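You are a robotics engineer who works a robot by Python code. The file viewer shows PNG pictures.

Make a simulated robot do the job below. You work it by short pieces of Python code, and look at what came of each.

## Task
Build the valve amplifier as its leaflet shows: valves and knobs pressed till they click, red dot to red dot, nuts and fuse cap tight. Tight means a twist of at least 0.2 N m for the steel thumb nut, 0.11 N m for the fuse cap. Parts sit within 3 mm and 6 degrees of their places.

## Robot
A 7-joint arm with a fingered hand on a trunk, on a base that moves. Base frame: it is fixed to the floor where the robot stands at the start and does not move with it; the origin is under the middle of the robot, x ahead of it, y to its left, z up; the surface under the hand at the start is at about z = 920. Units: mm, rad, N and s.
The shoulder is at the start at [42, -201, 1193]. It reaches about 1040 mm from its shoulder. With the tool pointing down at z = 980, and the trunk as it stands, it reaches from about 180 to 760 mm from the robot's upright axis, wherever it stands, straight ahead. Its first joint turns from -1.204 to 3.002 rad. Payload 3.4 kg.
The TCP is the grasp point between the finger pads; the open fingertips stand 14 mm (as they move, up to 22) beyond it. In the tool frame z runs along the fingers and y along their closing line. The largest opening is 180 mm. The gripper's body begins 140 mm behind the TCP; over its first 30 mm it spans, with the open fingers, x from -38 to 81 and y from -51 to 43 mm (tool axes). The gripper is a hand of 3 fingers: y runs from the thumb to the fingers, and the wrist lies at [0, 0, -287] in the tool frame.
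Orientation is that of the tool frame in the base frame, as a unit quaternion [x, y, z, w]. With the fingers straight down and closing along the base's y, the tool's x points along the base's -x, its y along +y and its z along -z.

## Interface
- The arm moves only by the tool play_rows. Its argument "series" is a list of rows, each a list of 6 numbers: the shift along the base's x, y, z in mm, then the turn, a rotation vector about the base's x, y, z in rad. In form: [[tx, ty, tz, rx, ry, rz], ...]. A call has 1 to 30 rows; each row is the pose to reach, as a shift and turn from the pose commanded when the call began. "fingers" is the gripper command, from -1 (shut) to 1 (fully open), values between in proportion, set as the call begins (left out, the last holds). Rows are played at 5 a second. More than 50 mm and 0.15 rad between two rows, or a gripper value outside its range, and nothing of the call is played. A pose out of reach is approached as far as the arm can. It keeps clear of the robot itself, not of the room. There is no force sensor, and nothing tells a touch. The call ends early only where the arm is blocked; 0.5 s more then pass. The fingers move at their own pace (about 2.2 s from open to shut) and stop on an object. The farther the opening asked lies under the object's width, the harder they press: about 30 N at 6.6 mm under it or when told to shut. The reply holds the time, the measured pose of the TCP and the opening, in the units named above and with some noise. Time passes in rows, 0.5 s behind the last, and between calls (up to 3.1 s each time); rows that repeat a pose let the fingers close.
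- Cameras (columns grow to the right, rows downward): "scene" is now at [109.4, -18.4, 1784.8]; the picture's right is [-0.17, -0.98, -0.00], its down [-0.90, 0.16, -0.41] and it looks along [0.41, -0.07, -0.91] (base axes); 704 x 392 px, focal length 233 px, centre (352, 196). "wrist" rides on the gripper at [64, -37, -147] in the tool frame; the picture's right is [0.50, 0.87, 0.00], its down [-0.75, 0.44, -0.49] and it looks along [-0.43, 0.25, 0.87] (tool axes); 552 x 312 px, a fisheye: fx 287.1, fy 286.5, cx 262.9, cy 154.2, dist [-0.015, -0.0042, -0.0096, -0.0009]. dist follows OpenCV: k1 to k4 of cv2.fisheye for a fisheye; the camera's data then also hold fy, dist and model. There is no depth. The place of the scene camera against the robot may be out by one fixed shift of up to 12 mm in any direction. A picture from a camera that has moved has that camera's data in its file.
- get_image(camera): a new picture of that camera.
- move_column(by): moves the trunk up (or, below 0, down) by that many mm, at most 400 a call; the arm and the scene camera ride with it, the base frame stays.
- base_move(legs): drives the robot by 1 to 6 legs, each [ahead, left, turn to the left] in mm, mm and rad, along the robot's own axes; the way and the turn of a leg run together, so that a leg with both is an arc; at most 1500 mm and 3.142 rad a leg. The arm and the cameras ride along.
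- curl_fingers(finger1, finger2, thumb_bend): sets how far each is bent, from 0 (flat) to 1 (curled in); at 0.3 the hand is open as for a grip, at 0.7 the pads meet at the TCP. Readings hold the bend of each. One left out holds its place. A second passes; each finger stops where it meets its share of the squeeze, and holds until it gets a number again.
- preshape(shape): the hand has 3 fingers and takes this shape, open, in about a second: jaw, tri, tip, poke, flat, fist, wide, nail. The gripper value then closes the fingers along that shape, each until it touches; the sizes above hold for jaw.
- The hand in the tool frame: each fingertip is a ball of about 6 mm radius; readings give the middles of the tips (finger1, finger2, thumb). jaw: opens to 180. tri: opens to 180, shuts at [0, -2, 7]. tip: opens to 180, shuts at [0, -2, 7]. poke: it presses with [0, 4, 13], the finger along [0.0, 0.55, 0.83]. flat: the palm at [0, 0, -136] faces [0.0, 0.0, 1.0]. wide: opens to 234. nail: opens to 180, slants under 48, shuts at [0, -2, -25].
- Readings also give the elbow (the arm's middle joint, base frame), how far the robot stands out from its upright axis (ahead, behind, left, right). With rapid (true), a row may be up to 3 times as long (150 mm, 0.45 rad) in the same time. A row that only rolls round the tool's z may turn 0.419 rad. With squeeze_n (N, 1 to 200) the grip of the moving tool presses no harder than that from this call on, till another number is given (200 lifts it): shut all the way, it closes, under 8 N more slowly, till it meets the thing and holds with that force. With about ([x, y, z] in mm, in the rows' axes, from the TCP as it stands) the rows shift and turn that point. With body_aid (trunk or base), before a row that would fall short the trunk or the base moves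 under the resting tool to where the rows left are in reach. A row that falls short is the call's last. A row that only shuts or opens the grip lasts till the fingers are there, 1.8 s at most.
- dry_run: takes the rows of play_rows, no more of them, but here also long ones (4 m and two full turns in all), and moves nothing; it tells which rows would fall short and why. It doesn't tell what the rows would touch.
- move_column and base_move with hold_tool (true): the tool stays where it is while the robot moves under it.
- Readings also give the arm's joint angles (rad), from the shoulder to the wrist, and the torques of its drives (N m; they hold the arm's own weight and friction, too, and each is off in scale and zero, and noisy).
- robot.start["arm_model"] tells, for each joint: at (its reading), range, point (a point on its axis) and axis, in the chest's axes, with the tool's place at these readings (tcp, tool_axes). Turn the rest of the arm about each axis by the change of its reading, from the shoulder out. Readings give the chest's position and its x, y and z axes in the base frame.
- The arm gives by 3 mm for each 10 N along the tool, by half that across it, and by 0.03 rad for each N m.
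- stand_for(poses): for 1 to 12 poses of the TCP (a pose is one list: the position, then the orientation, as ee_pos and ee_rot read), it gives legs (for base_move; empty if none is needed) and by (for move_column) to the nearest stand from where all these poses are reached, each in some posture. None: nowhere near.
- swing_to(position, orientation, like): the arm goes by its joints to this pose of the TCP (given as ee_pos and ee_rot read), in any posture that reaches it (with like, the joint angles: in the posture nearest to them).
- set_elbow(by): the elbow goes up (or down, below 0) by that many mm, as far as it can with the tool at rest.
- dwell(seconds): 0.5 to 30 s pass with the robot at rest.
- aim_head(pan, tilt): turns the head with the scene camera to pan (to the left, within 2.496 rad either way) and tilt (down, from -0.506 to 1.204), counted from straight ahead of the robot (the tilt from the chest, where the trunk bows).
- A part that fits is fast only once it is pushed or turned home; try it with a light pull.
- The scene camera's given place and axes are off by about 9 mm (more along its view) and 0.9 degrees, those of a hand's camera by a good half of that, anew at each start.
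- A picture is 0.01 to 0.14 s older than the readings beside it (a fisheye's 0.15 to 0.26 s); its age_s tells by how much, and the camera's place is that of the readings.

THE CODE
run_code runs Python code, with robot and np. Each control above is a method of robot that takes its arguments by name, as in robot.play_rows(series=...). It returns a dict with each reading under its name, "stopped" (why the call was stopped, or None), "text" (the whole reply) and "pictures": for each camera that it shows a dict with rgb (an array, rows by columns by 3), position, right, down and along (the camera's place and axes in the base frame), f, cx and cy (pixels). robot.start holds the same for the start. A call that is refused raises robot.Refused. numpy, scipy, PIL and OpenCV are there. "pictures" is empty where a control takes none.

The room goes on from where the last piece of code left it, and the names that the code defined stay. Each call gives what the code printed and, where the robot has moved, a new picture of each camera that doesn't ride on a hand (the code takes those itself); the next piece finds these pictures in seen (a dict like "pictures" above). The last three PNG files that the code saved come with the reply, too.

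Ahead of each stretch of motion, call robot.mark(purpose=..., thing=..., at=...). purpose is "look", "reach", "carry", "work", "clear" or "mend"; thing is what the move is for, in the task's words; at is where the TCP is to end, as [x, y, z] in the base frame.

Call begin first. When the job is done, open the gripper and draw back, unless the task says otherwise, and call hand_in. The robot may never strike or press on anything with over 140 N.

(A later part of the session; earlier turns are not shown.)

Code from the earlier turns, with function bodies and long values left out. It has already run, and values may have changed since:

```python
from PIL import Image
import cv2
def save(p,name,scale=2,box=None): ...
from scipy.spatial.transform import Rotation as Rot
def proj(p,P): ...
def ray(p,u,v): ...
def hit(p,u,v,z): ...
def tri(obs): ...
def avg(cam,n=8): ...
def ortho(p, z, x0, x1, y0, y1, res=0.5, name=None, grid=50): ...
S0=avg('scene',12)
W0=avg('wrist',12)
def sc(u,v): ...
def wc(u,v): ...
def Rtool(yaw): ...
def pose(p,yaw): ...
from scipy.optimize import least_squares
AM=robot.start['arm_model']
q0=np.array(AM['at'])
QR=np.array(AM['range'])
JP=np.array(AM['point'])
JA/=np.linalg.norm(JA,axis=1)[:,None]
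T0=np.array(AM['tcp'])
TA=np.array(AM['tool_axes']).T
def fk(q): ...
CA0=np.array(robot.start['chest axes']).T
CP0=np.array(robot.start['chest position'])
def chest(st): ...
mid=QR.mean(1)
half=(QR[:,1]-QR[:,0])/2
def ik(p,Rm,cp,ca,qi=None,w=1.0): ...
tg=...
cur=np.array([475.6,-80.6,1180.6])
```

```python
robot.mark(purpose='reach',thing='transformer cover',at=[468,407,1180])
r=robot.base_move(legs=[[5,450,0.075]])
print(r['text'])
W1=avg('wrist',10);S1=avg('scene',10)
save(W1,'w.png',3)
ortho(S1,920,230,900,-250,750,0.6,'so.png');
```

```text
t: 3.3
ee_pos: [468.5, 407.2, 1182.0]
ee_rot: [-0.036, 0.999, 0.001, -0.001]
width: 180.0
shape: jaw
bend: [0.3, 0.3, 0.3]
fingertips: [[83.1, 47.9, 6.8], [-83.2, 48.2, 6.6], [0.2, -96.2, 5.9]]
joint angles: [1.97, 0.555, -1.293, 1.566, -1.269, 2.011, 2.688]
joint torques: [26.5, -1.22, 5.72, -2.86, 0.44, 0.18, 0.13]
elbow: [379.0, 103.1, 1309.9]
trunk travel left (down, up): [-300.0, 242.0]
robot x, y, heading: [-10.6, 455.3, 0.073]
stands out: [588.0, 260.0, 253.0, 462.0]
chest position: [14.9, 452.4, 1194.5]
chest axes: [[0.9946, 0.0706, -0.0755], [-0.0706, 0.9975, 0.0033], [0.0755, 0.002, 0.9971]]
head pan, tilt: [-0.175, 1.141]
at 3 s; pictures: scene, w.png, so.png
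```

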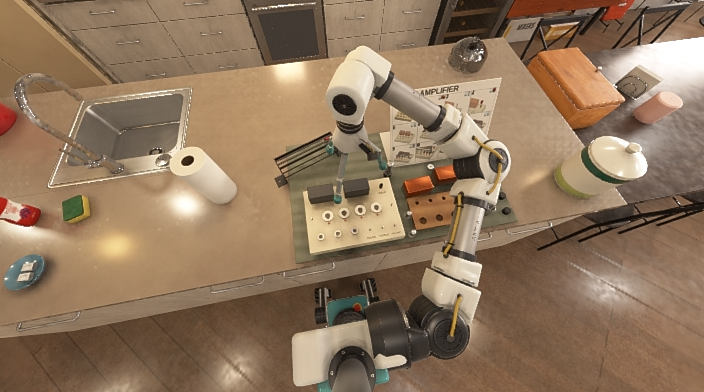

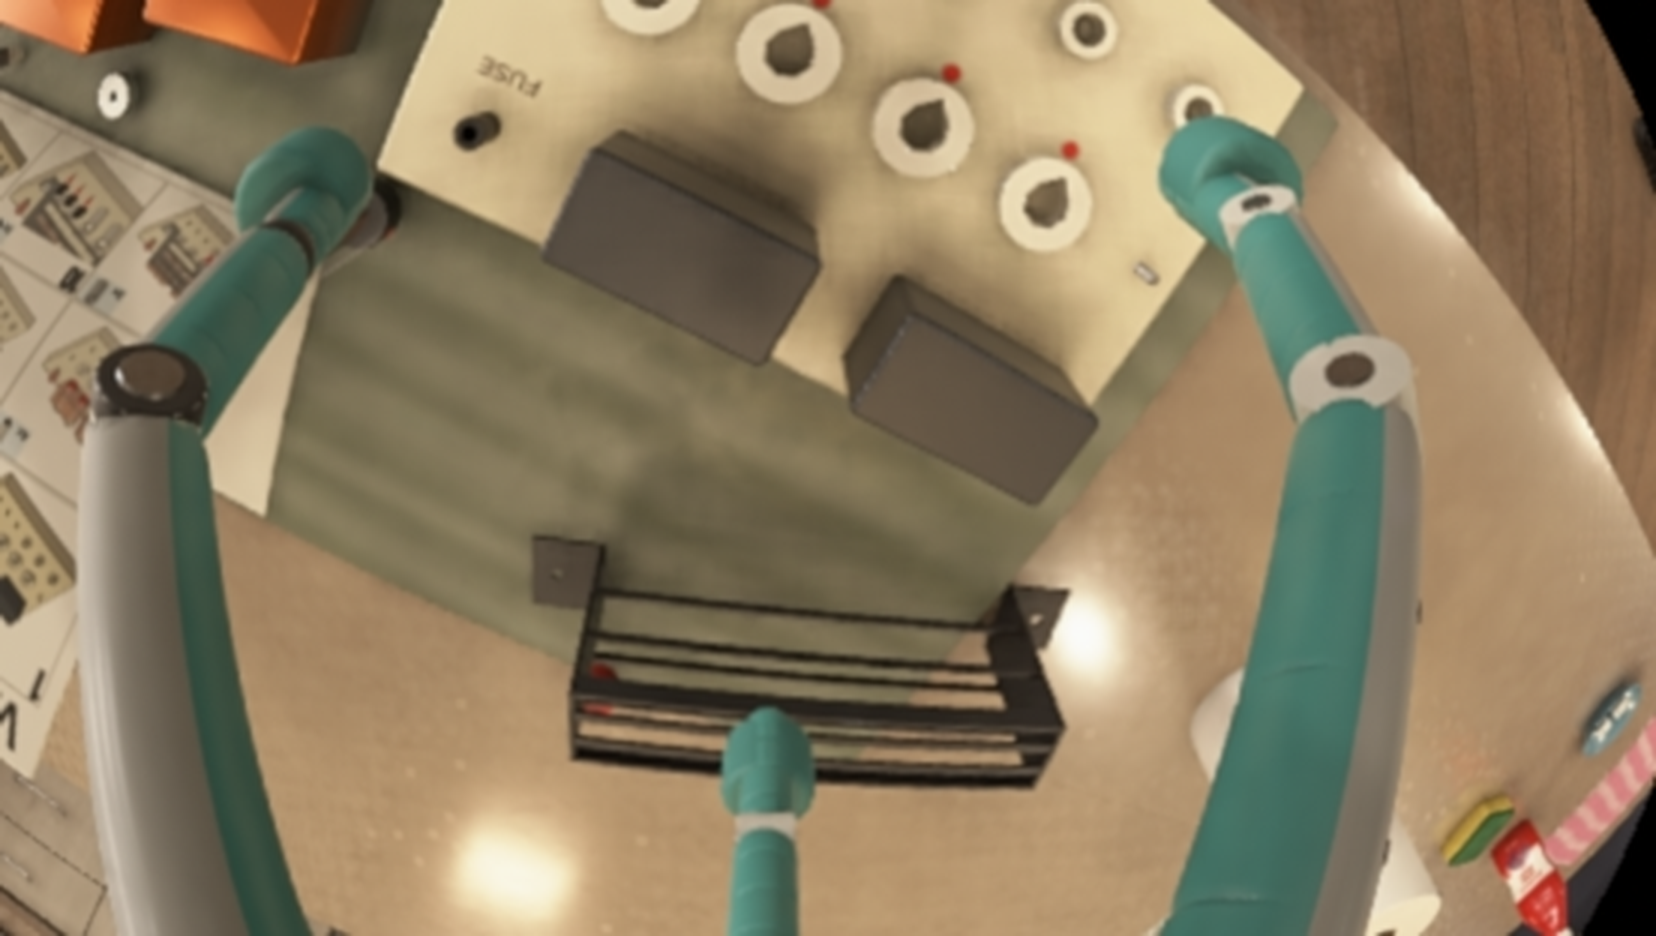

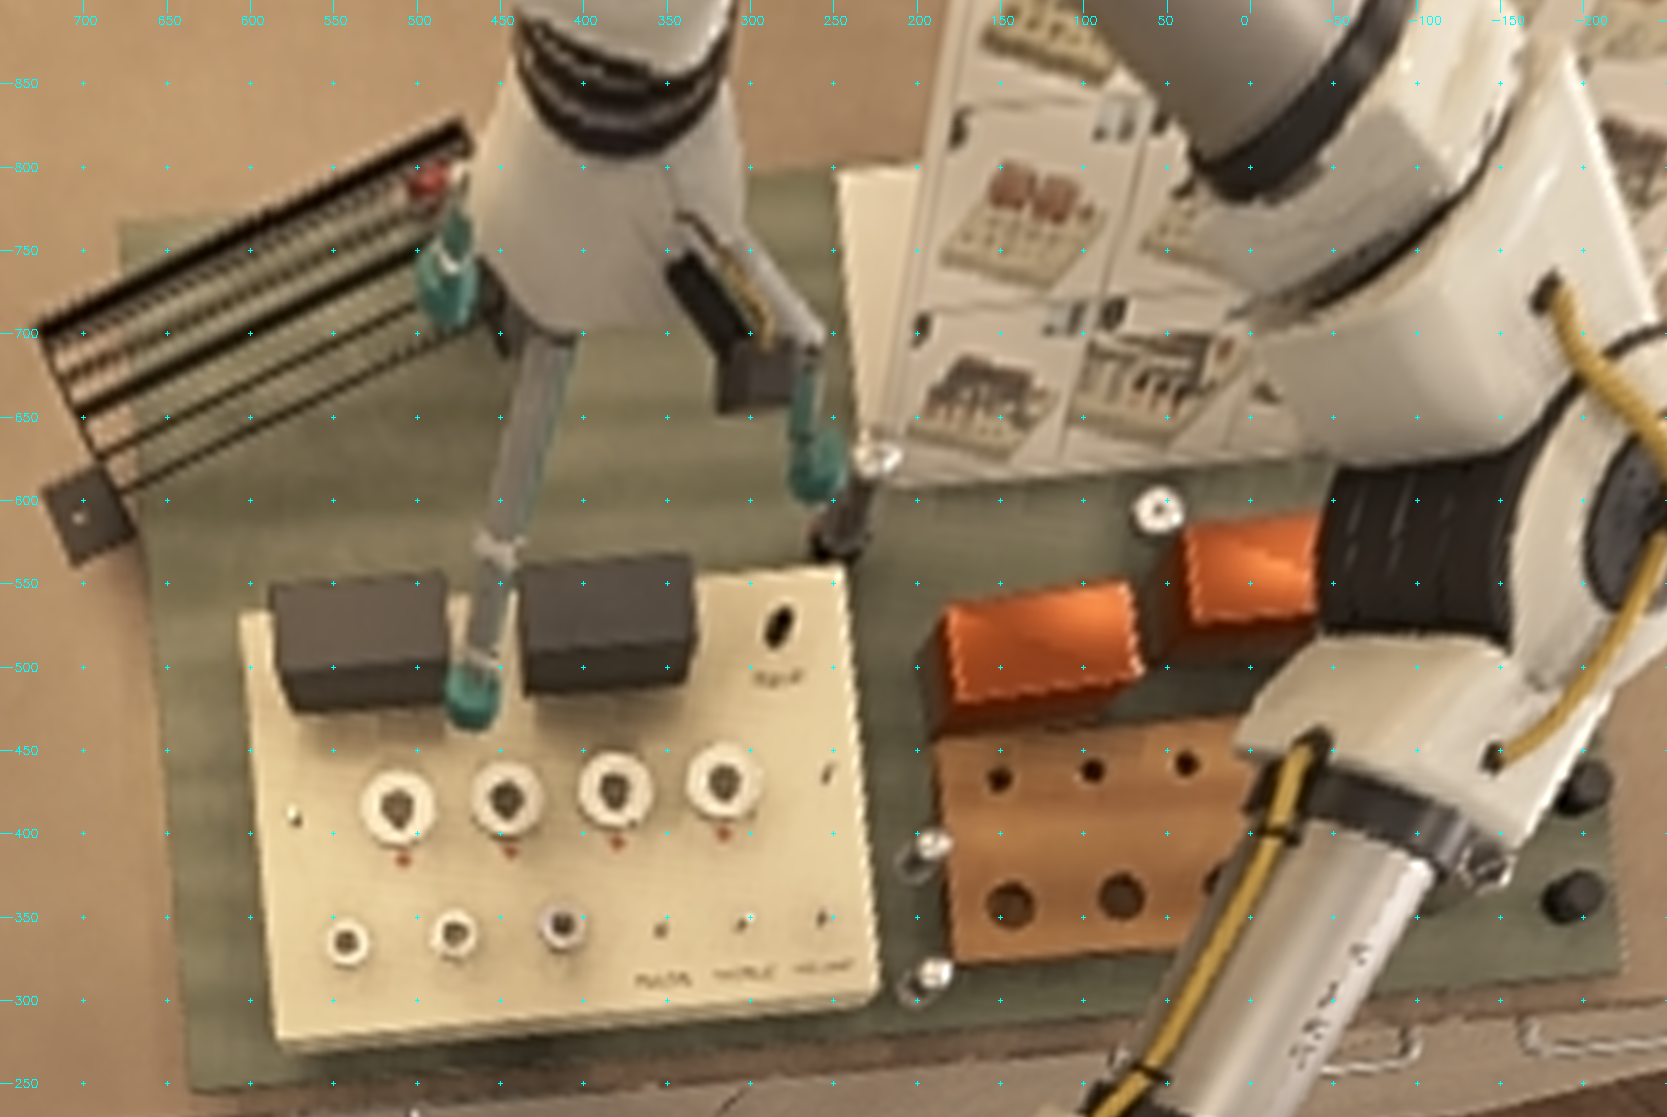

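```python
ps=[robot.get_image(camera='wrist') for i in range(6)]
for p in ps: print(p['pictures']['wrist']['position'],p['pictures']['wrist']['along'],p['pictures']['wrist']['right'],p['pictures']['wrist']['age_s'])
print(np.std([p['pictures']['wrist']['rgb'].astype(float) for p in ps],0).mean())
print({k:v for k,v in r.items() if k in('ee_pos','ee_rot')})
Rm=Rot.from_quat(r['ee_rot']).as_matrix()
print(Rm.T@(W1['position']-r['ee_pos']),Rm.T@W1['right'],Rm.T@W1['down'],Rm.T@W1['along'])
ortho(W1,960,280,620,200,640,0.3,'wo.png');
```

```text
[ 405.7  366.5 1329.3] [ 0.4048  0.2777 -0.8712] [-0.5618  0.8273  0.0028] 0.242
[ 405.7  366.5 1329.3] [ 0.4048  0.2777 -0.8712] [-0.5618  0.8273  0.0028] 0.242
[ 405.7  366.5 1329.3] [ 0.4048  0.2777 -0.8712] [-0.5618  0.8273  0.0028] 0.242
[ 405.7  366.5 1329.3] [ 0.4048  0.2777 -0.8712] [-0.5618  0.8273  0.0028] 0.242
[ 405.7  366.5 1329.3] [ 0.4048  0.2777 -0.8712] [-0.5618  0.8273  0.0028] 0.242
[ 405.7  366.5 1329.3] [ 0.4048  0.2777 -0.8712] [-0.5618  0.8273  0.0028] 0.242
3.6562811556933847
{'ee_pos': [468.5, 407.2, 1182.0], 'ee_rot': [-0.036, 0.999, 0.001, -0.001]}
[  65.85048599  -35.76910384 -147.24776638] [ 5.00797632e-01  8.65594651e-01 -4.17494664e-05] [-0.75382904  0.43611832 -0.49145146] [-0.42541729  0.24603842  0.87089321]
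at 3 s; pictures: wo.png
```

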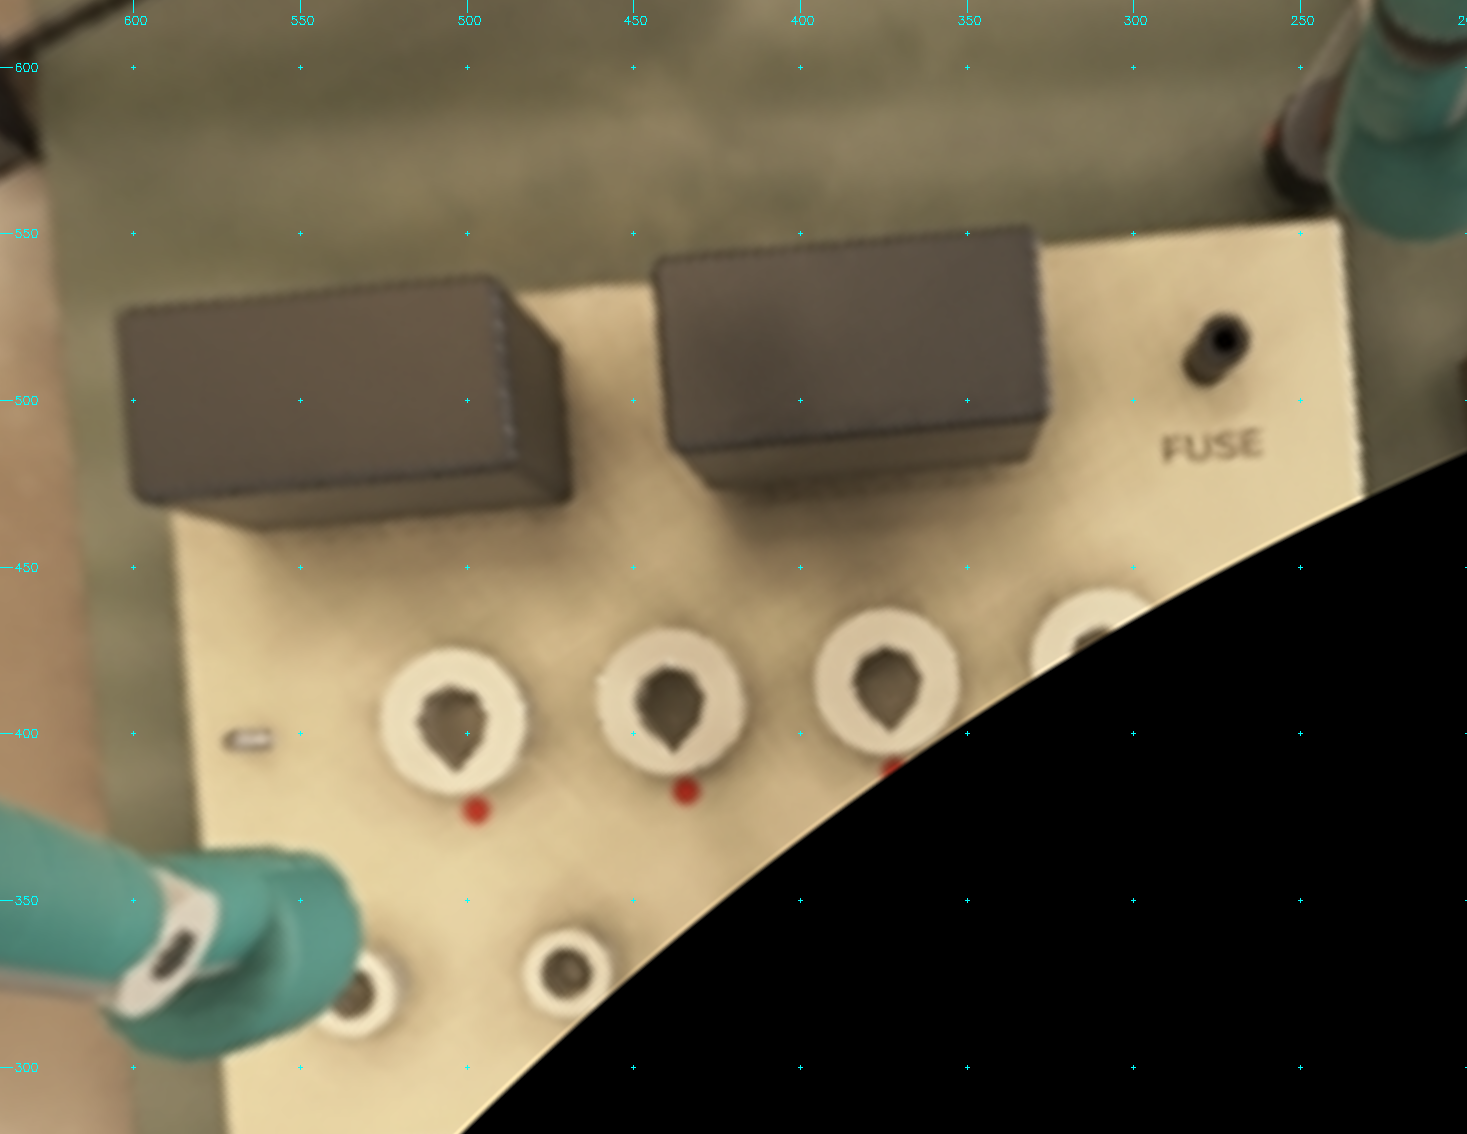

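```python
from scipy.spatial.transform import Slerp
LOG=[]; V={'W0':W0,'W1':W1,'S0':S0,'S1':S1}
class St: pass
G=St(); G.p=np.array([468.5,407.2,1182.0]); G.R=Rot.from_quat([-0.036,0.999,0.001,-0.001]); G.r=r
def yaw_of(R):
    x=R.apply([1,0,0]); return (np.degrees(np.arctan2(x[1],x[0]))-180+180)%360-180
def tilt_of(R):
    z=R.apply([0,0,1]); return np.degrees(z[:2]).round(2)
def mk(way,step=45,rstep=0.14):
    rows=[];p0,R0=G.p,G.R
    for w in way:
        p1=np.array(w[0],float); R1=w[1] if isinstance(w[1],Rot) else Rtool(w[1]); st=w[2] if len(w)>2 else step
        dv=(R1*R0.inv()).as_rotvec(); rs=w[3] if len(w)>3 else rstep
        n=max(1,int(np.ceil(max(np.linalg.norm(p1-p0)/st,np.linalg.norm(dv)/rs)-1e-6)))
        for i in range(1,n+1):
            p=p0+(p1-p0)*i/n; R=Rot.from_rotvec(dv*i/n)*R0
            rows.append([float(v) for v in np.r_[p-G.p,(R*G.R.inv()).as_rotvec()]])
        p0,R0=p1,R1
    return rows,p0,R0
def show(r):
    R=Rot.from_quat(r['ee_rot'])
    print('t',r['t'],'pos',r['ee_pos'],'err',(np.array(r['ee_pos'])-G.p).round(1),'yaw %.1f'%yaw_of(R),'tilt',tilt_of(R),'w',r['width'],'bend',r['bend'],'q',np.round(r['joint angles'],2),'elb',r['elbow'],'STOP' if r['stopped'] else '',r['stopped'] or '')
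def go(way,width=None,sq=None,quiet=False,**kw):
    rows,p1,R1=mk(way)
    if width is not None: kw['fingers']=float(np.clip(width/90-1,-1,1))
    if sq is not None: kw['squeeze_n']=sq
    r=robot.play_rows(series=rows,**kw); G.p,G.R,G.r=p1,R1,r; LOG.append((p1,R1,{k:v for k,v in r.items() if k!='pictures'}))
    if not quiet: show(r)
    if r['stopped']: print(r['text'])
    return r
def dry(way):
    rows,_,_=mk(way); print(len(rows),robot.dry_run(series=rows)['text'])
def snap(name,n=8):
    p=avg('wrist',n); p['r']={k:v for k,v in G.r.items() if k!='pictures'}; V[name]=p
    Rm=Rot.from_quat(G.r['ee_rot']).as_matrix(); p['mount']=Rm.T@(p['position']-G.r['ee_pos']); return p
dry([((470,300,1140),50),((485,140,1090),94.5)])
robot.mark(purpose='reach',thing='transformer cover',at=[485,140,1090])
r=go([((470,300,1140),50)],width=150)
print(r['text'])
p=snap('W2'); print(p['mount']); save(p,'w.png',3)
```

```text
12 every row is in reach
fingertips at the last pose, as now bent (base frame): [[442.0, 55.0, 1083.0], [429.0, 221.0, 1083.0], [579.0, 149.0, 1083.0]]
t 6.1 pos [467.9, 299.8, 1139.3] err [-2.1 -0.2 -0.7] yaw 50.2 tilt [-0.16 -0.2 ] w 149.6 bend [0.37, 0.37, 0.37] q [ 2.15  0.86 -1.63  1.72 -1.19  1.84  1.68] elb [306.0, 5.0, 1326.5]  
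t: 6.1
ee_pos: [467.9, 299.8, 1139.3]
ee_rot: [-0.424, 0.906, -0.001, -0.002]
width: 149.6
shape: jaw
bend: [0.37, 0.37, 0.37]
fingertips: [[70.3, 40.5, 7.6], [-70.5, 39.7, 6.9], [-0.4, -80.9, 6.5]]
joint angles: [2.154, 0.857, -1.634, 1.724, -1.189, 1.84, 1.676]
joint torques: [22.73, -3.84, 6.08, -3.61, 0.55, 0.17, 0.21]
elbow: [306.0, 5.0, 1326.5]
joints allow a turn about the tool's z of: [1.396, -4.712]
trunk travel left (down, up): [-300.0, 242.0]
robot x, y, heading: [-10.6, 454.9, 0.073]
stands out: [574.0, 261.0, 253.0, 551.0]
chest position: [14.8, 450.2, 1192.4]
chest axes: [[0.9946, 0.0707, -0.0756], [-0.0705, 0.9975, 0.0045], [0.0758, 0.0009, 0.9971]]
head pan, tilt: [-0.175, 1.141]
[  64.38512488  -35.86911326 -147.1095592 ]
at 6 s; pictures: scene, w.png
```

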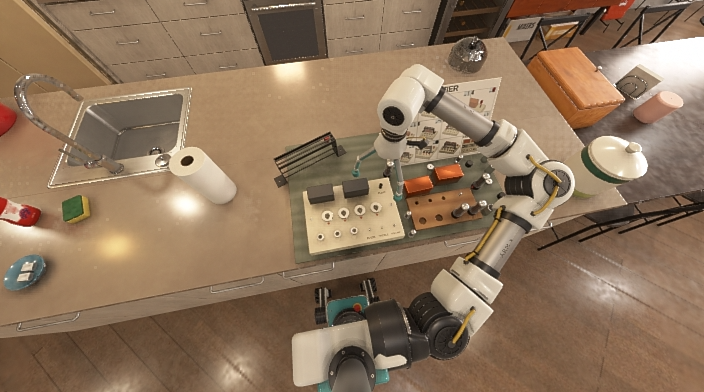

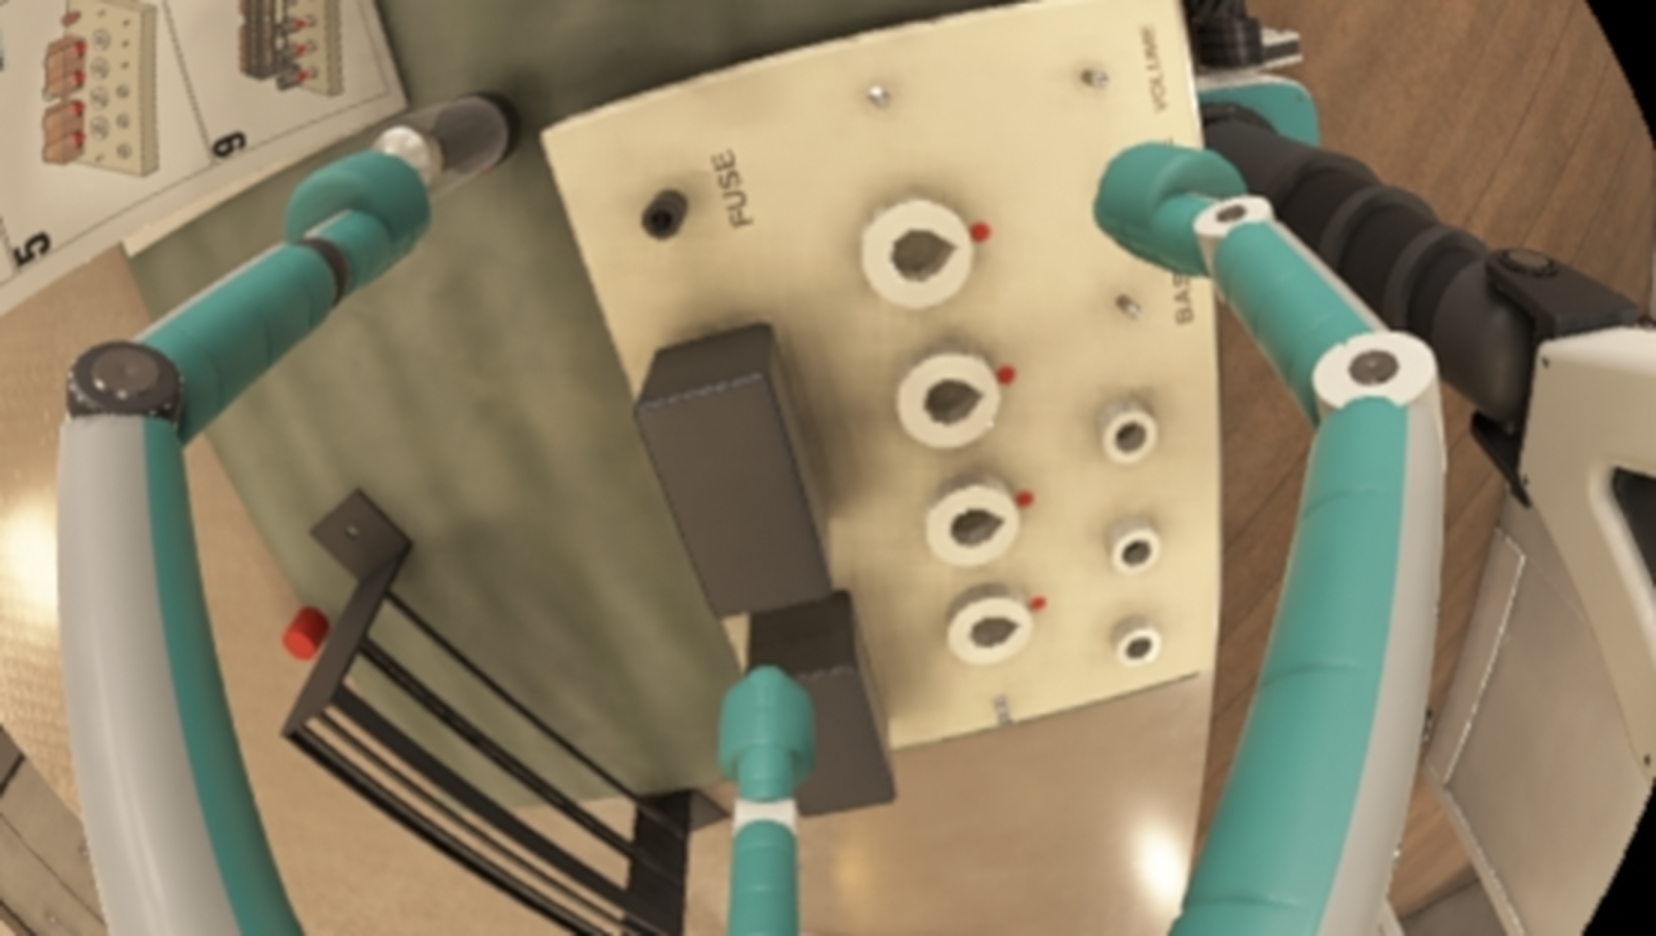

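```python
V['S2']=avg('scene',10)
r=go([((485,140,1090),94.5)],width=125)
p=snap('W3'); print(p['mount']); save(p,'w.png',3)
V['S3']=avg('scene',10)
```

```text
t 7.9 pos [484.1, 140.4, 1089.8] err [-0.9  0.4 -0.2] yaw 94.3 tilt [-0.09  0.24] w 124.3 bend [0.42, 0.42, 0.43] q [ 2.05  1.19 -1.6   1.7  -1.37  1.89  0.55] elb [226.9, -78.8, 1264.0]  
[  63.69083119  -36.40011704 -147.0205751 ]
at 8 s; pictures: scene, w.png
```

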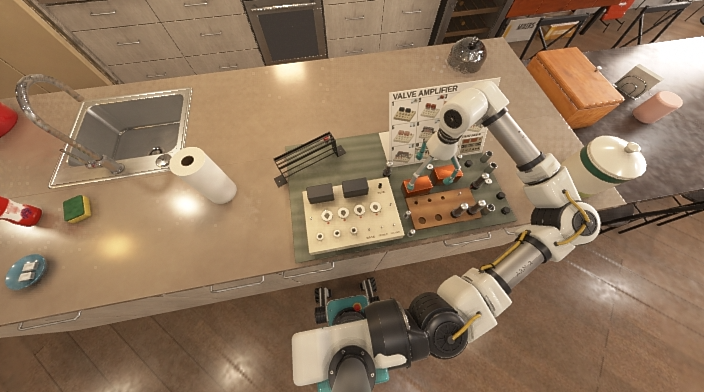

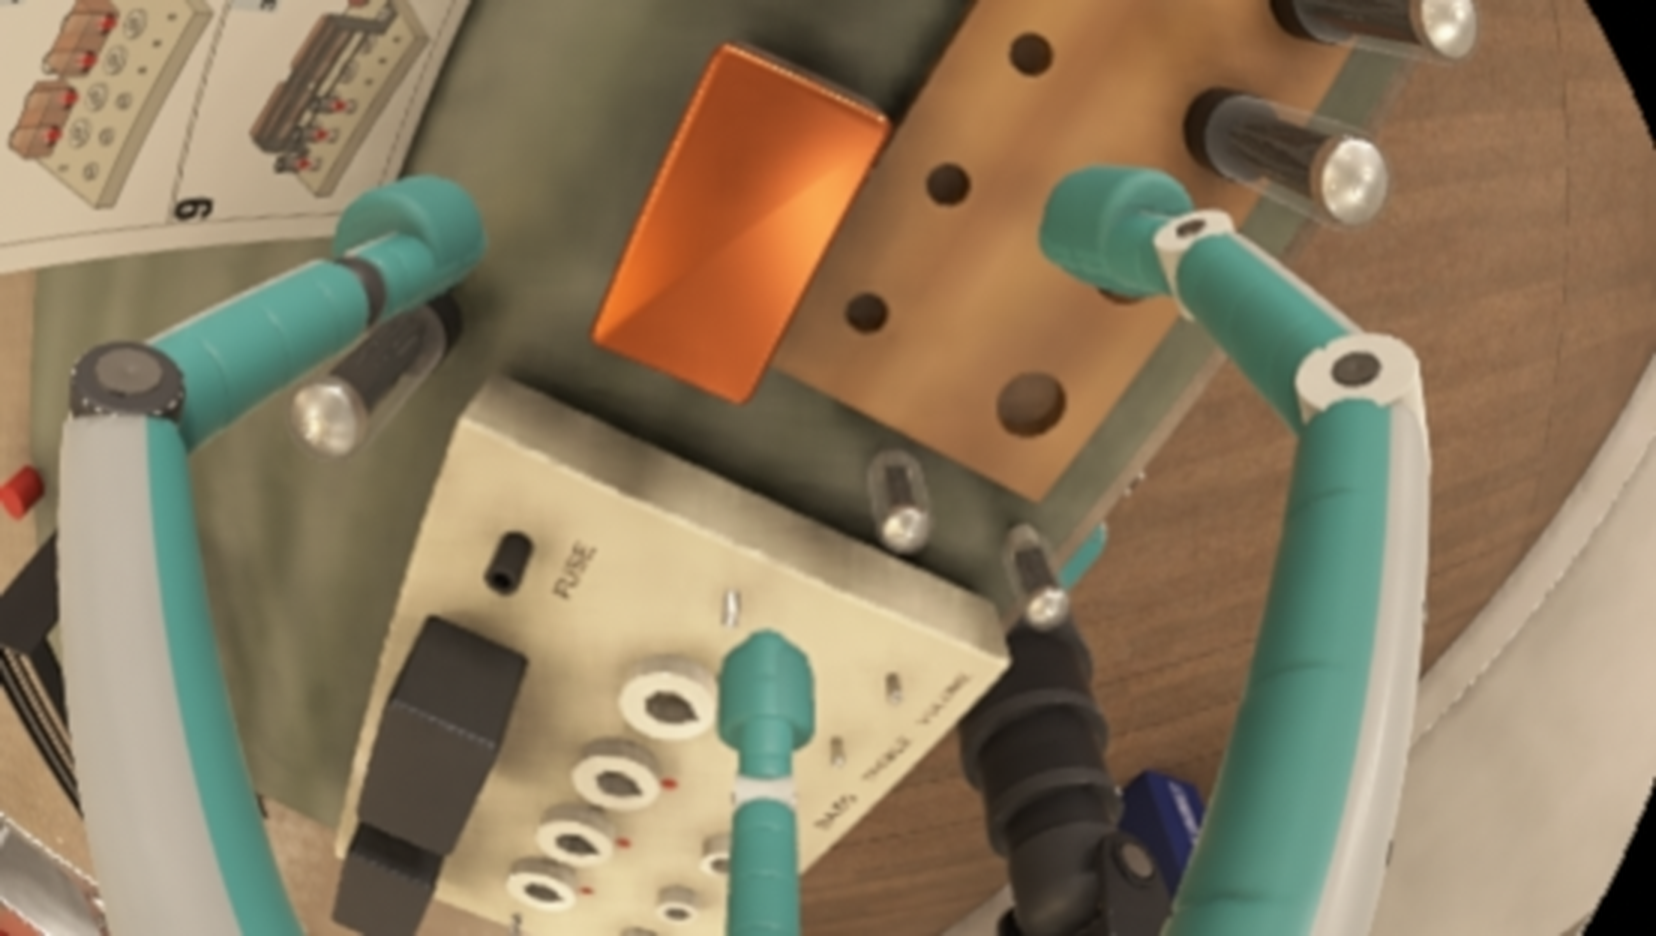

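```python
OBS={
'W1':dict(d3=(951,73),d4=(1070,150),s2=(789,53),s3=(923,127),s4=(1045,204),t2=(1088,29),fh=(468,132),cFR=(378,166),cNL=(1304,89),RNR=(593,148),RNL=(821,265),RFL=(762,366),RFR=(542,260),LNR=(912,312),LNL=(1099,420),LFL=(1035,506),LFR=(851,408),nut1=(113,96),cgR=(557,573)),
'W2':dict(d1=(980,232),d2=(1006,375),d3=(1024,499),d4=(1038,603),s1=(917,254),s2=(948,400),s3=(972,525),s4=(989,630),t1=(1129,436),t2=(1136,551),t3=(1138,647),fh=(661,219),cFR=(541,134),cNL=(1199,674),RNR=(766,373),RFR=(637,409),RFL=(719,617),RNL=(833,591),LNR=(855,667),LNL=(895,799),cgR=(351,531),cap=(301,641)),
'W3':dict(d2=(669,783),d3=(623,842),d4=(586,890),s1=(668,705),s2=(615,782),s3=(574,842),s4=(540,890),t2=(676,912),fh=(503,579),cFR=(462,416),cNR=(1009,661),RFR=(392,699),RNR=(497,746),AFR=(724,46),ANR=(889,123),ANL=(744,405),AFL=(592,339),h3=(1031,54),h2=(948,185),h1=(866,313),vB=(1353,180),v3=(328,418),sv2=(1046,607),cap=(14,500)),
'W0':dict(h3=(1022,266),h2=(1113,315),h1=(1192,360),ANR=(1085,399),ANL=(1240,467),AFL=(1188,553),AFR=(1035,494),vB=(1133,135),v3=(1192,701),sv2=(1408,247),cFR=(1211,611),cNR=(1437,260),cNL=(1626,490),nut1=(882,513),d1=(1429,467),d2=(1471,500),d3=(1505,531),d4=(1535,556),s2=(1457,538),s3=(1494,566),s4=(1524,590),t1=(1537,468),t2=(1567,499),t3=(1589,525))}
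OBS={v:{k:wc(*uv) for k,uv in o.items()} for v,o in OBS.items()}
def adj(p,d,e=None):
    A=np.array([p['right'],p['down'],p['along']]).T
    U,_,Vt=np.linalg.svd(A);A=U@Vt
    q=dict(p); pos=p['position']+A@d[:3]; A2=A@Rot.from_rotvec(d[3:6]).as_matrix()
    if e is not None:
        pos=pos+e[:3]; A2=Rot.from_rotvec(e[3:6]).as_matrix()@A2
    q['position']=pos;q['right'],q['down'],q['along']=A2.T
    return q
def ba(sp,sr):
    names=sorted({k for o in OBS.values() for k in o}); names=[n for n in names if sum(n in o for o in OBS.values())>1]
    X0=np.array([tri([(V[v],*o[n]) for v,o in OBS.items() if n in o])[0] for n in names])
    vs=list(OBS); nv=len(vs)
    def f(x):
        d=x[:6];E=x[6:6+6*nv].reshape(-1,6);X=x[6+6*nv:].reshape(-1,3);res=[]
        for i,v in enumerate(vs):
            c=adj(V[v],d,E[i]); idx=[j for j,n in enumerate(names) if n in OBS[v]]
            res.append(((proj(c,X[idx])-np.array([OBS[v][names[j]] for j in idx]))/0.4).ravel())
        res+= [d[:3]/4,d[3:]/0.008,(E[:,:3]/sp).ravel(),(E[:,3:]/sr).ravel()]
        return np.concatenate(res)
    s=least_squares(f,np.r_[np.zeros(6+6*nv),X0.ravel()],loss='soft_l1',x_scale='jac')
    cov=np.linalg.inv(s.jac.T@s.jac)
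    print('cost',s.cost,'n',len(s.fun),'d',s.x[:6].round(4),'sd',np.sqrt(np.diag(cov))[:6].round(4)); print(s.x[6:6+6*nv].reshape(-1,6).round(4))
    return s.x[:6],dict(zip(names,s.x[6+6*nv:].reshape(-1,3)))
np.set_printoptions(suppress=True,linewidth=160)
d,PT=ba(0.01,1e-5)
d2,PT2=ba(0.7,0.002)
for k in PT: print(k,PT[k].round(1),PT2[k].round(1))
```

```text
cost 39.50113598044234 n 204 d [ 2.2468  0.2652  0.9465 -0.0012  0.0064  0.0031] sd [0.6164 2.0938 3.6081 0.0023 0.0012 0.0007]
[[ 0.0002  0.0005  0.0001  0.     -0.     -0.    ]
 [-0.0002 -0.0009 -0.0006 -0.      0.      0.    ]
 [-0.0001  0.0005  0.0004  0.      0.     -0.    ]
 [ 0.0001 -0.0001  0.0001  0.     -0.      0.    ]]
cost 32.39095453400692 n 204 d [2.6718 1.4598 0.7669 0.0012 0.0051 0.0027] sd [1.1715 2.2393 3.6603 0.003  0.003  0.0028]
[[-0.0806  0.0209 -0.0544  0.0004 -0.0001 -0.0006]
 [ 0.1607 -0.0022 -0.1417 -0.0012 -0.0004  0.0016]
 [-0.1249 -0.0692 -0.0541  0.0006  0.     -0.0013]
 [ 0.0465  0.0503  0.2641  0.001   0.0003  0.0004]]
AFL [518.4 193.2 986.9] [518.2 193.4 987.7]
AFR [532.9  94.8 984.5] [532.5  95.  985.5]
ANL [464.6 188.3 980.7] [464.5 188.5 981.6]
ANR [480.5  86.9 980.4] [480.3  87.3 981.5]
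LNL [ 455.9  557.7 1032.7] [ 456.2  558.8 1031.3]
LNR [ 464.2  466.2 1033.8] [ 464.4  466.7 1033.2]
RFL [ 513.1  433.3 1031.2] [ 513.3  433.6 1031.1]
RFR [ 521.3  342.2 1030. ] [ 521.2  342.3 1030.7]
RNL [ 468.4  429.1 1030.4] [ 468.6  429.4 1030. ]
RNR [ 476.7  337.9 1029.5] [ 476.8  338.1 1030.1]
cFR [544.8 250.1 975.6] [544.8 250.2 976.5]
cNL [277.1 566.6 978.1] [277.3 567.  978.4]
cNR [300.3 232.5 966.9] [300.4 233.  967.1]
cap [785.  483.6 951. ] [785.1 483.6 951.6]
cgR [725.4 426.  932.3] [725.1 425.7 933. ]
d1 [393.1 315.7 978.9] [393.4 315.3 979.8]
d2 [387.2 376.3 977.4] [387.6 375.6 978.5]
d3 [382.3 435.5 978.4] [382.4 435.7 978.3]
d4 [376.6 495.2 979. ] [376.7 495.5 978.7]
fh [503.8 287.1 999.5] [ 503.8  287.2 1000.3]
h1 [438.8 149.7 939.4] [438.7 150.  940.2]
h2 [444.1  93.9 940.6] [443.9  94.3 941.5]
h3 [449.4  38.3 940.6] [449.2  38.7 941.5]
nut1 [599.5  54.8 940.5] [599.2  54.9 941.8]
s1 [418.4 318.3 987.6] [418.7 317.8 988.9]
s2 [413.  378.1 988.1] [413.1 378.2 988.3]
s3 [407.4 437.7 988.6] [407.5 437.8 988.7]
s4 [402.2 497.7 989. ] [402.4 497.9 988.9]
sv2 [313.9 197.9 974.8] [313.9 198.4 975.2]
t1 [336.9 408.4 986. ] [337.4 407.4 987.1]
t2 [332.1 466.4 988.9] [332.3 466.7 988.8]
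t3 [324.5 533.  984.2] [325.2 530.7 985.5]
v3 [ 581.   248.8 1017.7] [ 580.9  249.3 1018.1]
vB [ 375.4   10.5 1027.5] [ 375.3   11.2 1028.5]
at 8 s; pictures: none, as the robot has not moved
```

```python
from scipy.ndimage import map_coordinates, gaussian_filter
DM=d.copy()
def cam(v): 
    p=V[v] if isinstance(v,str) else v
    return adj(p,DM,p.get('E'))
def Rz(a): c,s=np.cos(np.radians(a)),np.sin(np.radians(a)); return np.array([[c,-s,0],[s,c,0],[0,0,1.]])
def circ(c,r,n=24,a0=0,a1=360):
    a=np.radians(np.linspace(a0,a1,n,endpoint=False)+(a1-a0)/n/2); P=np.stack([np.cos(a),np.sin(a),0*a],1); T=np.stack([-np.sin(a),np.cos(a),0*a],1)
    return np.array(c)+r*P,T
def seg(a,b,n=10,m=0.1):
    a,b=np.array(a,float),np.array(b,float); t=np.linspace(m,1-m,n)[:,None]; return a+(b-a)*t,np.tile((b-a)/np.linalg.norm(b-a),(n,1))
def cat(L): return np.vstack([l[0] for l in L]),np.vstack([l[1] for l in L])
def rect(c,yaw,lx,ly,n=10,sides='FLNR'):
    R=Rz(yaw); k=[np.array(c)+R@np.array([sx*lx/2,sy*ly/2,0]) for sx,sy in [(1,-1),(1,1),(-1,1),(-1,-1)]]
    return cat([seg(k[i],k[(i+1)%4],n) for i in range(4) if 'FLNR'[i] in sides])
def fmask(p):
    if 'fm' not in p:
        a=p['rgb'].astype(int); m=((a[...,1]-a[...,0]>25)&(a[...,2]-a[...,0]>15)).astype(np.uint8)
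        p['fm']=cv2.dilate(m,np.ones((7,7),np.uint8))>0
    return p['fm']
def edges(p,c,P,T,rng=3.0,sign=0,thr=4,usemask=True):
    uv=proj(c,P); t=proj(c,P+0.2*T)-uv; t/=np.linalg.norm(t,axis=1)[:,None]+1e-12; n=np.stack([t[:,1],-t[:,0]],1)
    s=np.arange(-rng-1,rng+1.01,0.25)
    img=p['rgb'].astype(float); prof=0
    for o in (-0.7,0,0.7):
        Q=uv[:,None,:]+s[None,:,None]*n[:,None,:]+o*t[:,None,:]
        prof=prof+np.stack([map_coordinates(img[...,k],[Q[...,1],Q[...,0]],order=3,mode='nearest') for k in range(3)],-1)/3
    g=(prof[:,4:]-prof[:,:-4]); sg=s[2:-2]
    m=np.linalg.norm(g,axis=2)/1.73 if sign==0 else np.maximum(0,sign*g.mean(2))
    i=np.argmax(m*np.exp(-0.5*(sg/(rng*1.2))**2),1); ok=(i>1)&(i<len(sg)-2); i=np.clip(i,2,len(sg)-3); ar=np.arange(len(i))
    for _ in range(2): i=np.clip(i+np.argmax(np.stack([m[ar,i-1],m[ar,i],m[ar,i+1]],1),1)-1,1,len(sg)-2)
    a,b,cc=m[ar,i-1],m[ar,i],m[ar,i+1]; off=sg[i]+0.25*np.clip(0.5*(a-cc)/(a-2*b+cc-1e-9),-1,1)
    H,W=img.shape[:2]; ok&=(b>thr)&(uv[:,0]>3)&(uv[:,0]<W-4)&(uv[:,1]>3)&(uv[:,1]<H-4)
    if usemask: ok&=~fmask(p)[np.clip(uv[:,1].round().astype(int),0,H-1),np.clip(uv[:,0].round().astype(int),0,W-1)]
    return uv+off[:,None]*n,n,ok
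def fit(P,free,prims,rngs=(3,2,1.5),mount=False,pose_sd=None,prior={},verbose=True):
    # prims: list of (view, fn(P)->(pts,tan), opts)
    global DM
    P=dict(P); vs=sorted({q[0] for q in prims}); P0=dict(P); dm=DM.copy(); E={v:np.array(V[v].get('E',np.zeros(6))) for v in vs}
    def unpack(x):
        Q=dict(P); Q.update(zip(free,x[:len(free)])); k=len(free); d=dm; e=E
        if mount: d=x[k:k+6]; k+=6
        if pose_sd: e={v:x[k+6*i:k+6*i+6] for i,v in enumerate(vs)}
        return Q,d,e
    x=np.r_[[P[k] for k in free],dm if mount else [],np.concatenate([E[v] for v in vs]) if pose_sd else []]
    for rg in rngs:
        Q,d,e=unpack(x); C={v:adj(V[v],d,e[v]) for v in vs}
        M=[edges(V[q[0]],C[q[0]],*q[1](Q),rng=rg,**(q[2] if len(q)>2 else {})) for q in prims]
        def f(x,parts=False):
            Q,d,e=unpack(x); C={v:adj(V[v],d,e[v]) for v in vs}; res=[]
            for q,(m,n,ok) in zip(prims,M):
                res.append((((proj(C[q[0]],q[1](Q)[0])-m)*n).sum(1))[ok]/0.3)
            if parts: return res
            res.append([(Q[k]-P0[k])/prior.get(k,20) for k in free])
            if mount: res+=[d[:3]/3,d[3:]/0.006]
            if pose_sd: res+=[np.r_[e[v][:3]/pose_sd[0],e[v][3:]/pose_sd[1]] for v in vs]
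            return np.concatenate(res)
        s=least_squares(f,x,loss='soft_l1',x_scale='jac',max_nfev=15); x=s.x
    Q,d,e=unpack(x); sd=np.sqrt(np.diag(np.linalg.pinv(s.jac.T@s.jac))); rr=np.concatenate(f(x,True))*0.3
    if verbose:
        print('n',len(rr),'med|res| px %.2f'%np.median(abs(rr)),'cost %.0f'%s.cost,' '.join('%s=%.2f(%.2f)'%(k,Q[k],sd[i]) for i,k in enumerate(free)))
        if mount: print('mount',d.round(4),sd[len(free):len(free)+6].round(4))
        if pose_sd:
            for v in vs: print(v,e[v].round(4))
    G.last=(d,e,M); return Q
def overlay(v,L,name,scale=3,box=None,c=None):
    p=V[v]; c=c or cam(v); H,W=p['rgb'].shape[:2]
    uv=[proj(c,l[0] if isinstance(l,tuple) else np.atleast_2d(l)) for l in L]
    if box=='auto':
        a=np.vstack(uv); box=(int(max(0,a[:,0].min()-15)),int(max(0,a[:,1].min()-15)),int(min(W,a[:,0].max()+15)),int(min(H,a[:,1].max()+15))); scale=min(1400/(box[2]-box[0]),1000/(box[3]-box[1]),14); print('box',box,'scale %.3f'%scale)
    box=box or (0,0,W,H)
    im=np.array(Image.fromarray(p['rgb']).crop(box).resize((int((box[2]-box[0])*scale),int((box[3]-box[1])*scale)),Image.BICUBIC))
    for a in uv:
        for u,w in a:
            if abs(u)<5000 and abs(w)<5000: cv2.circle(im,(int((u-box[0]+.5)*scale),int((w-box[1]+.5)*scale)),2 if scale>4 else 1,(0,255,0),-1)
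    if name: Image.fromarray(im).save(name)
    return im
CH=dict(x=410.2,y=408.0,yaw=5.16,z=978,pitch=60,sh=10,sr=20,dx=-25.5,dr=4,tx=-78,ty0=7,tp=59,tr=12.5,th=10,tir=7,Rx=82,Ry=-29,Lx=82,Ly=98,Tw=45,Tl=92,Th=53,xF=119,xN=-119,yL=170,yR=-169,fx=82,fy=-129,fhh=22,fr=7)
def cp(P,x,y,z=0): return np.array([P['x'],P['y'],P['z']])+Rz(P['yaw'])@np.array([x,y,z],float)
def sock(i): return lambda P:circ(cp(P,0,(i-2.5)*P['pitch'],P['sh']),P['sr'],32)
def dot(i): return lambda P:circ(cp(P,P['dx'],(i-2.5)*P['pitch'],0),P['dr'],12)
def tso(i): return lambda P:circ(cp(P,P['tx'],P['ty0']+(i-1)*P['tp'],P['th']),P['tir'],16)
def trf(k,sides='FLNR'): return lambda P:rect(cp(P,P[k+'x'],P[k+'y'],P['Th']),P['yaw'],P['Tw'],P['Tl'],10,sides)
def che(s,a=0,b=1):
    def f(P):
        k={'F':((P['xF'],P['yR']),(P['xF'],P['yL'])),'N':((P['xN'],P['yR']),(P['xN'],P['yL'])),'L':((P['xN'],P['yL']),(P['xF'],P['yL'])),'R':((P['xN'],P['yR']),(P['xF'],P['yR']))}[s]
        A,B=cp(P,*k[0]),cp(P,*k[1]); return seg(A+(B-A)*a,A+(B-A)*b,int(24*(b-a))+3,0.04)
    return f
fuh=lambda P:circ(cp(P,P['fx'],P['fy'],P['fhh']),P['fr'],16)
ALL=[sock(i) for i in (1,2,3,4)]+[dot(i) for i in (1,2,3,4)]+[tso(i) for i in (1,2,3)]+[trf('R'),trf('L'),fuh]+[che(s) for s in 'FNLR']
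for v in ['W1','W2','W3']: overlay(v,[f(CH) for f in ALL],v+'.png')
```

```text
at 8 s; pictures: W1.png, W2.png, W3.png
```

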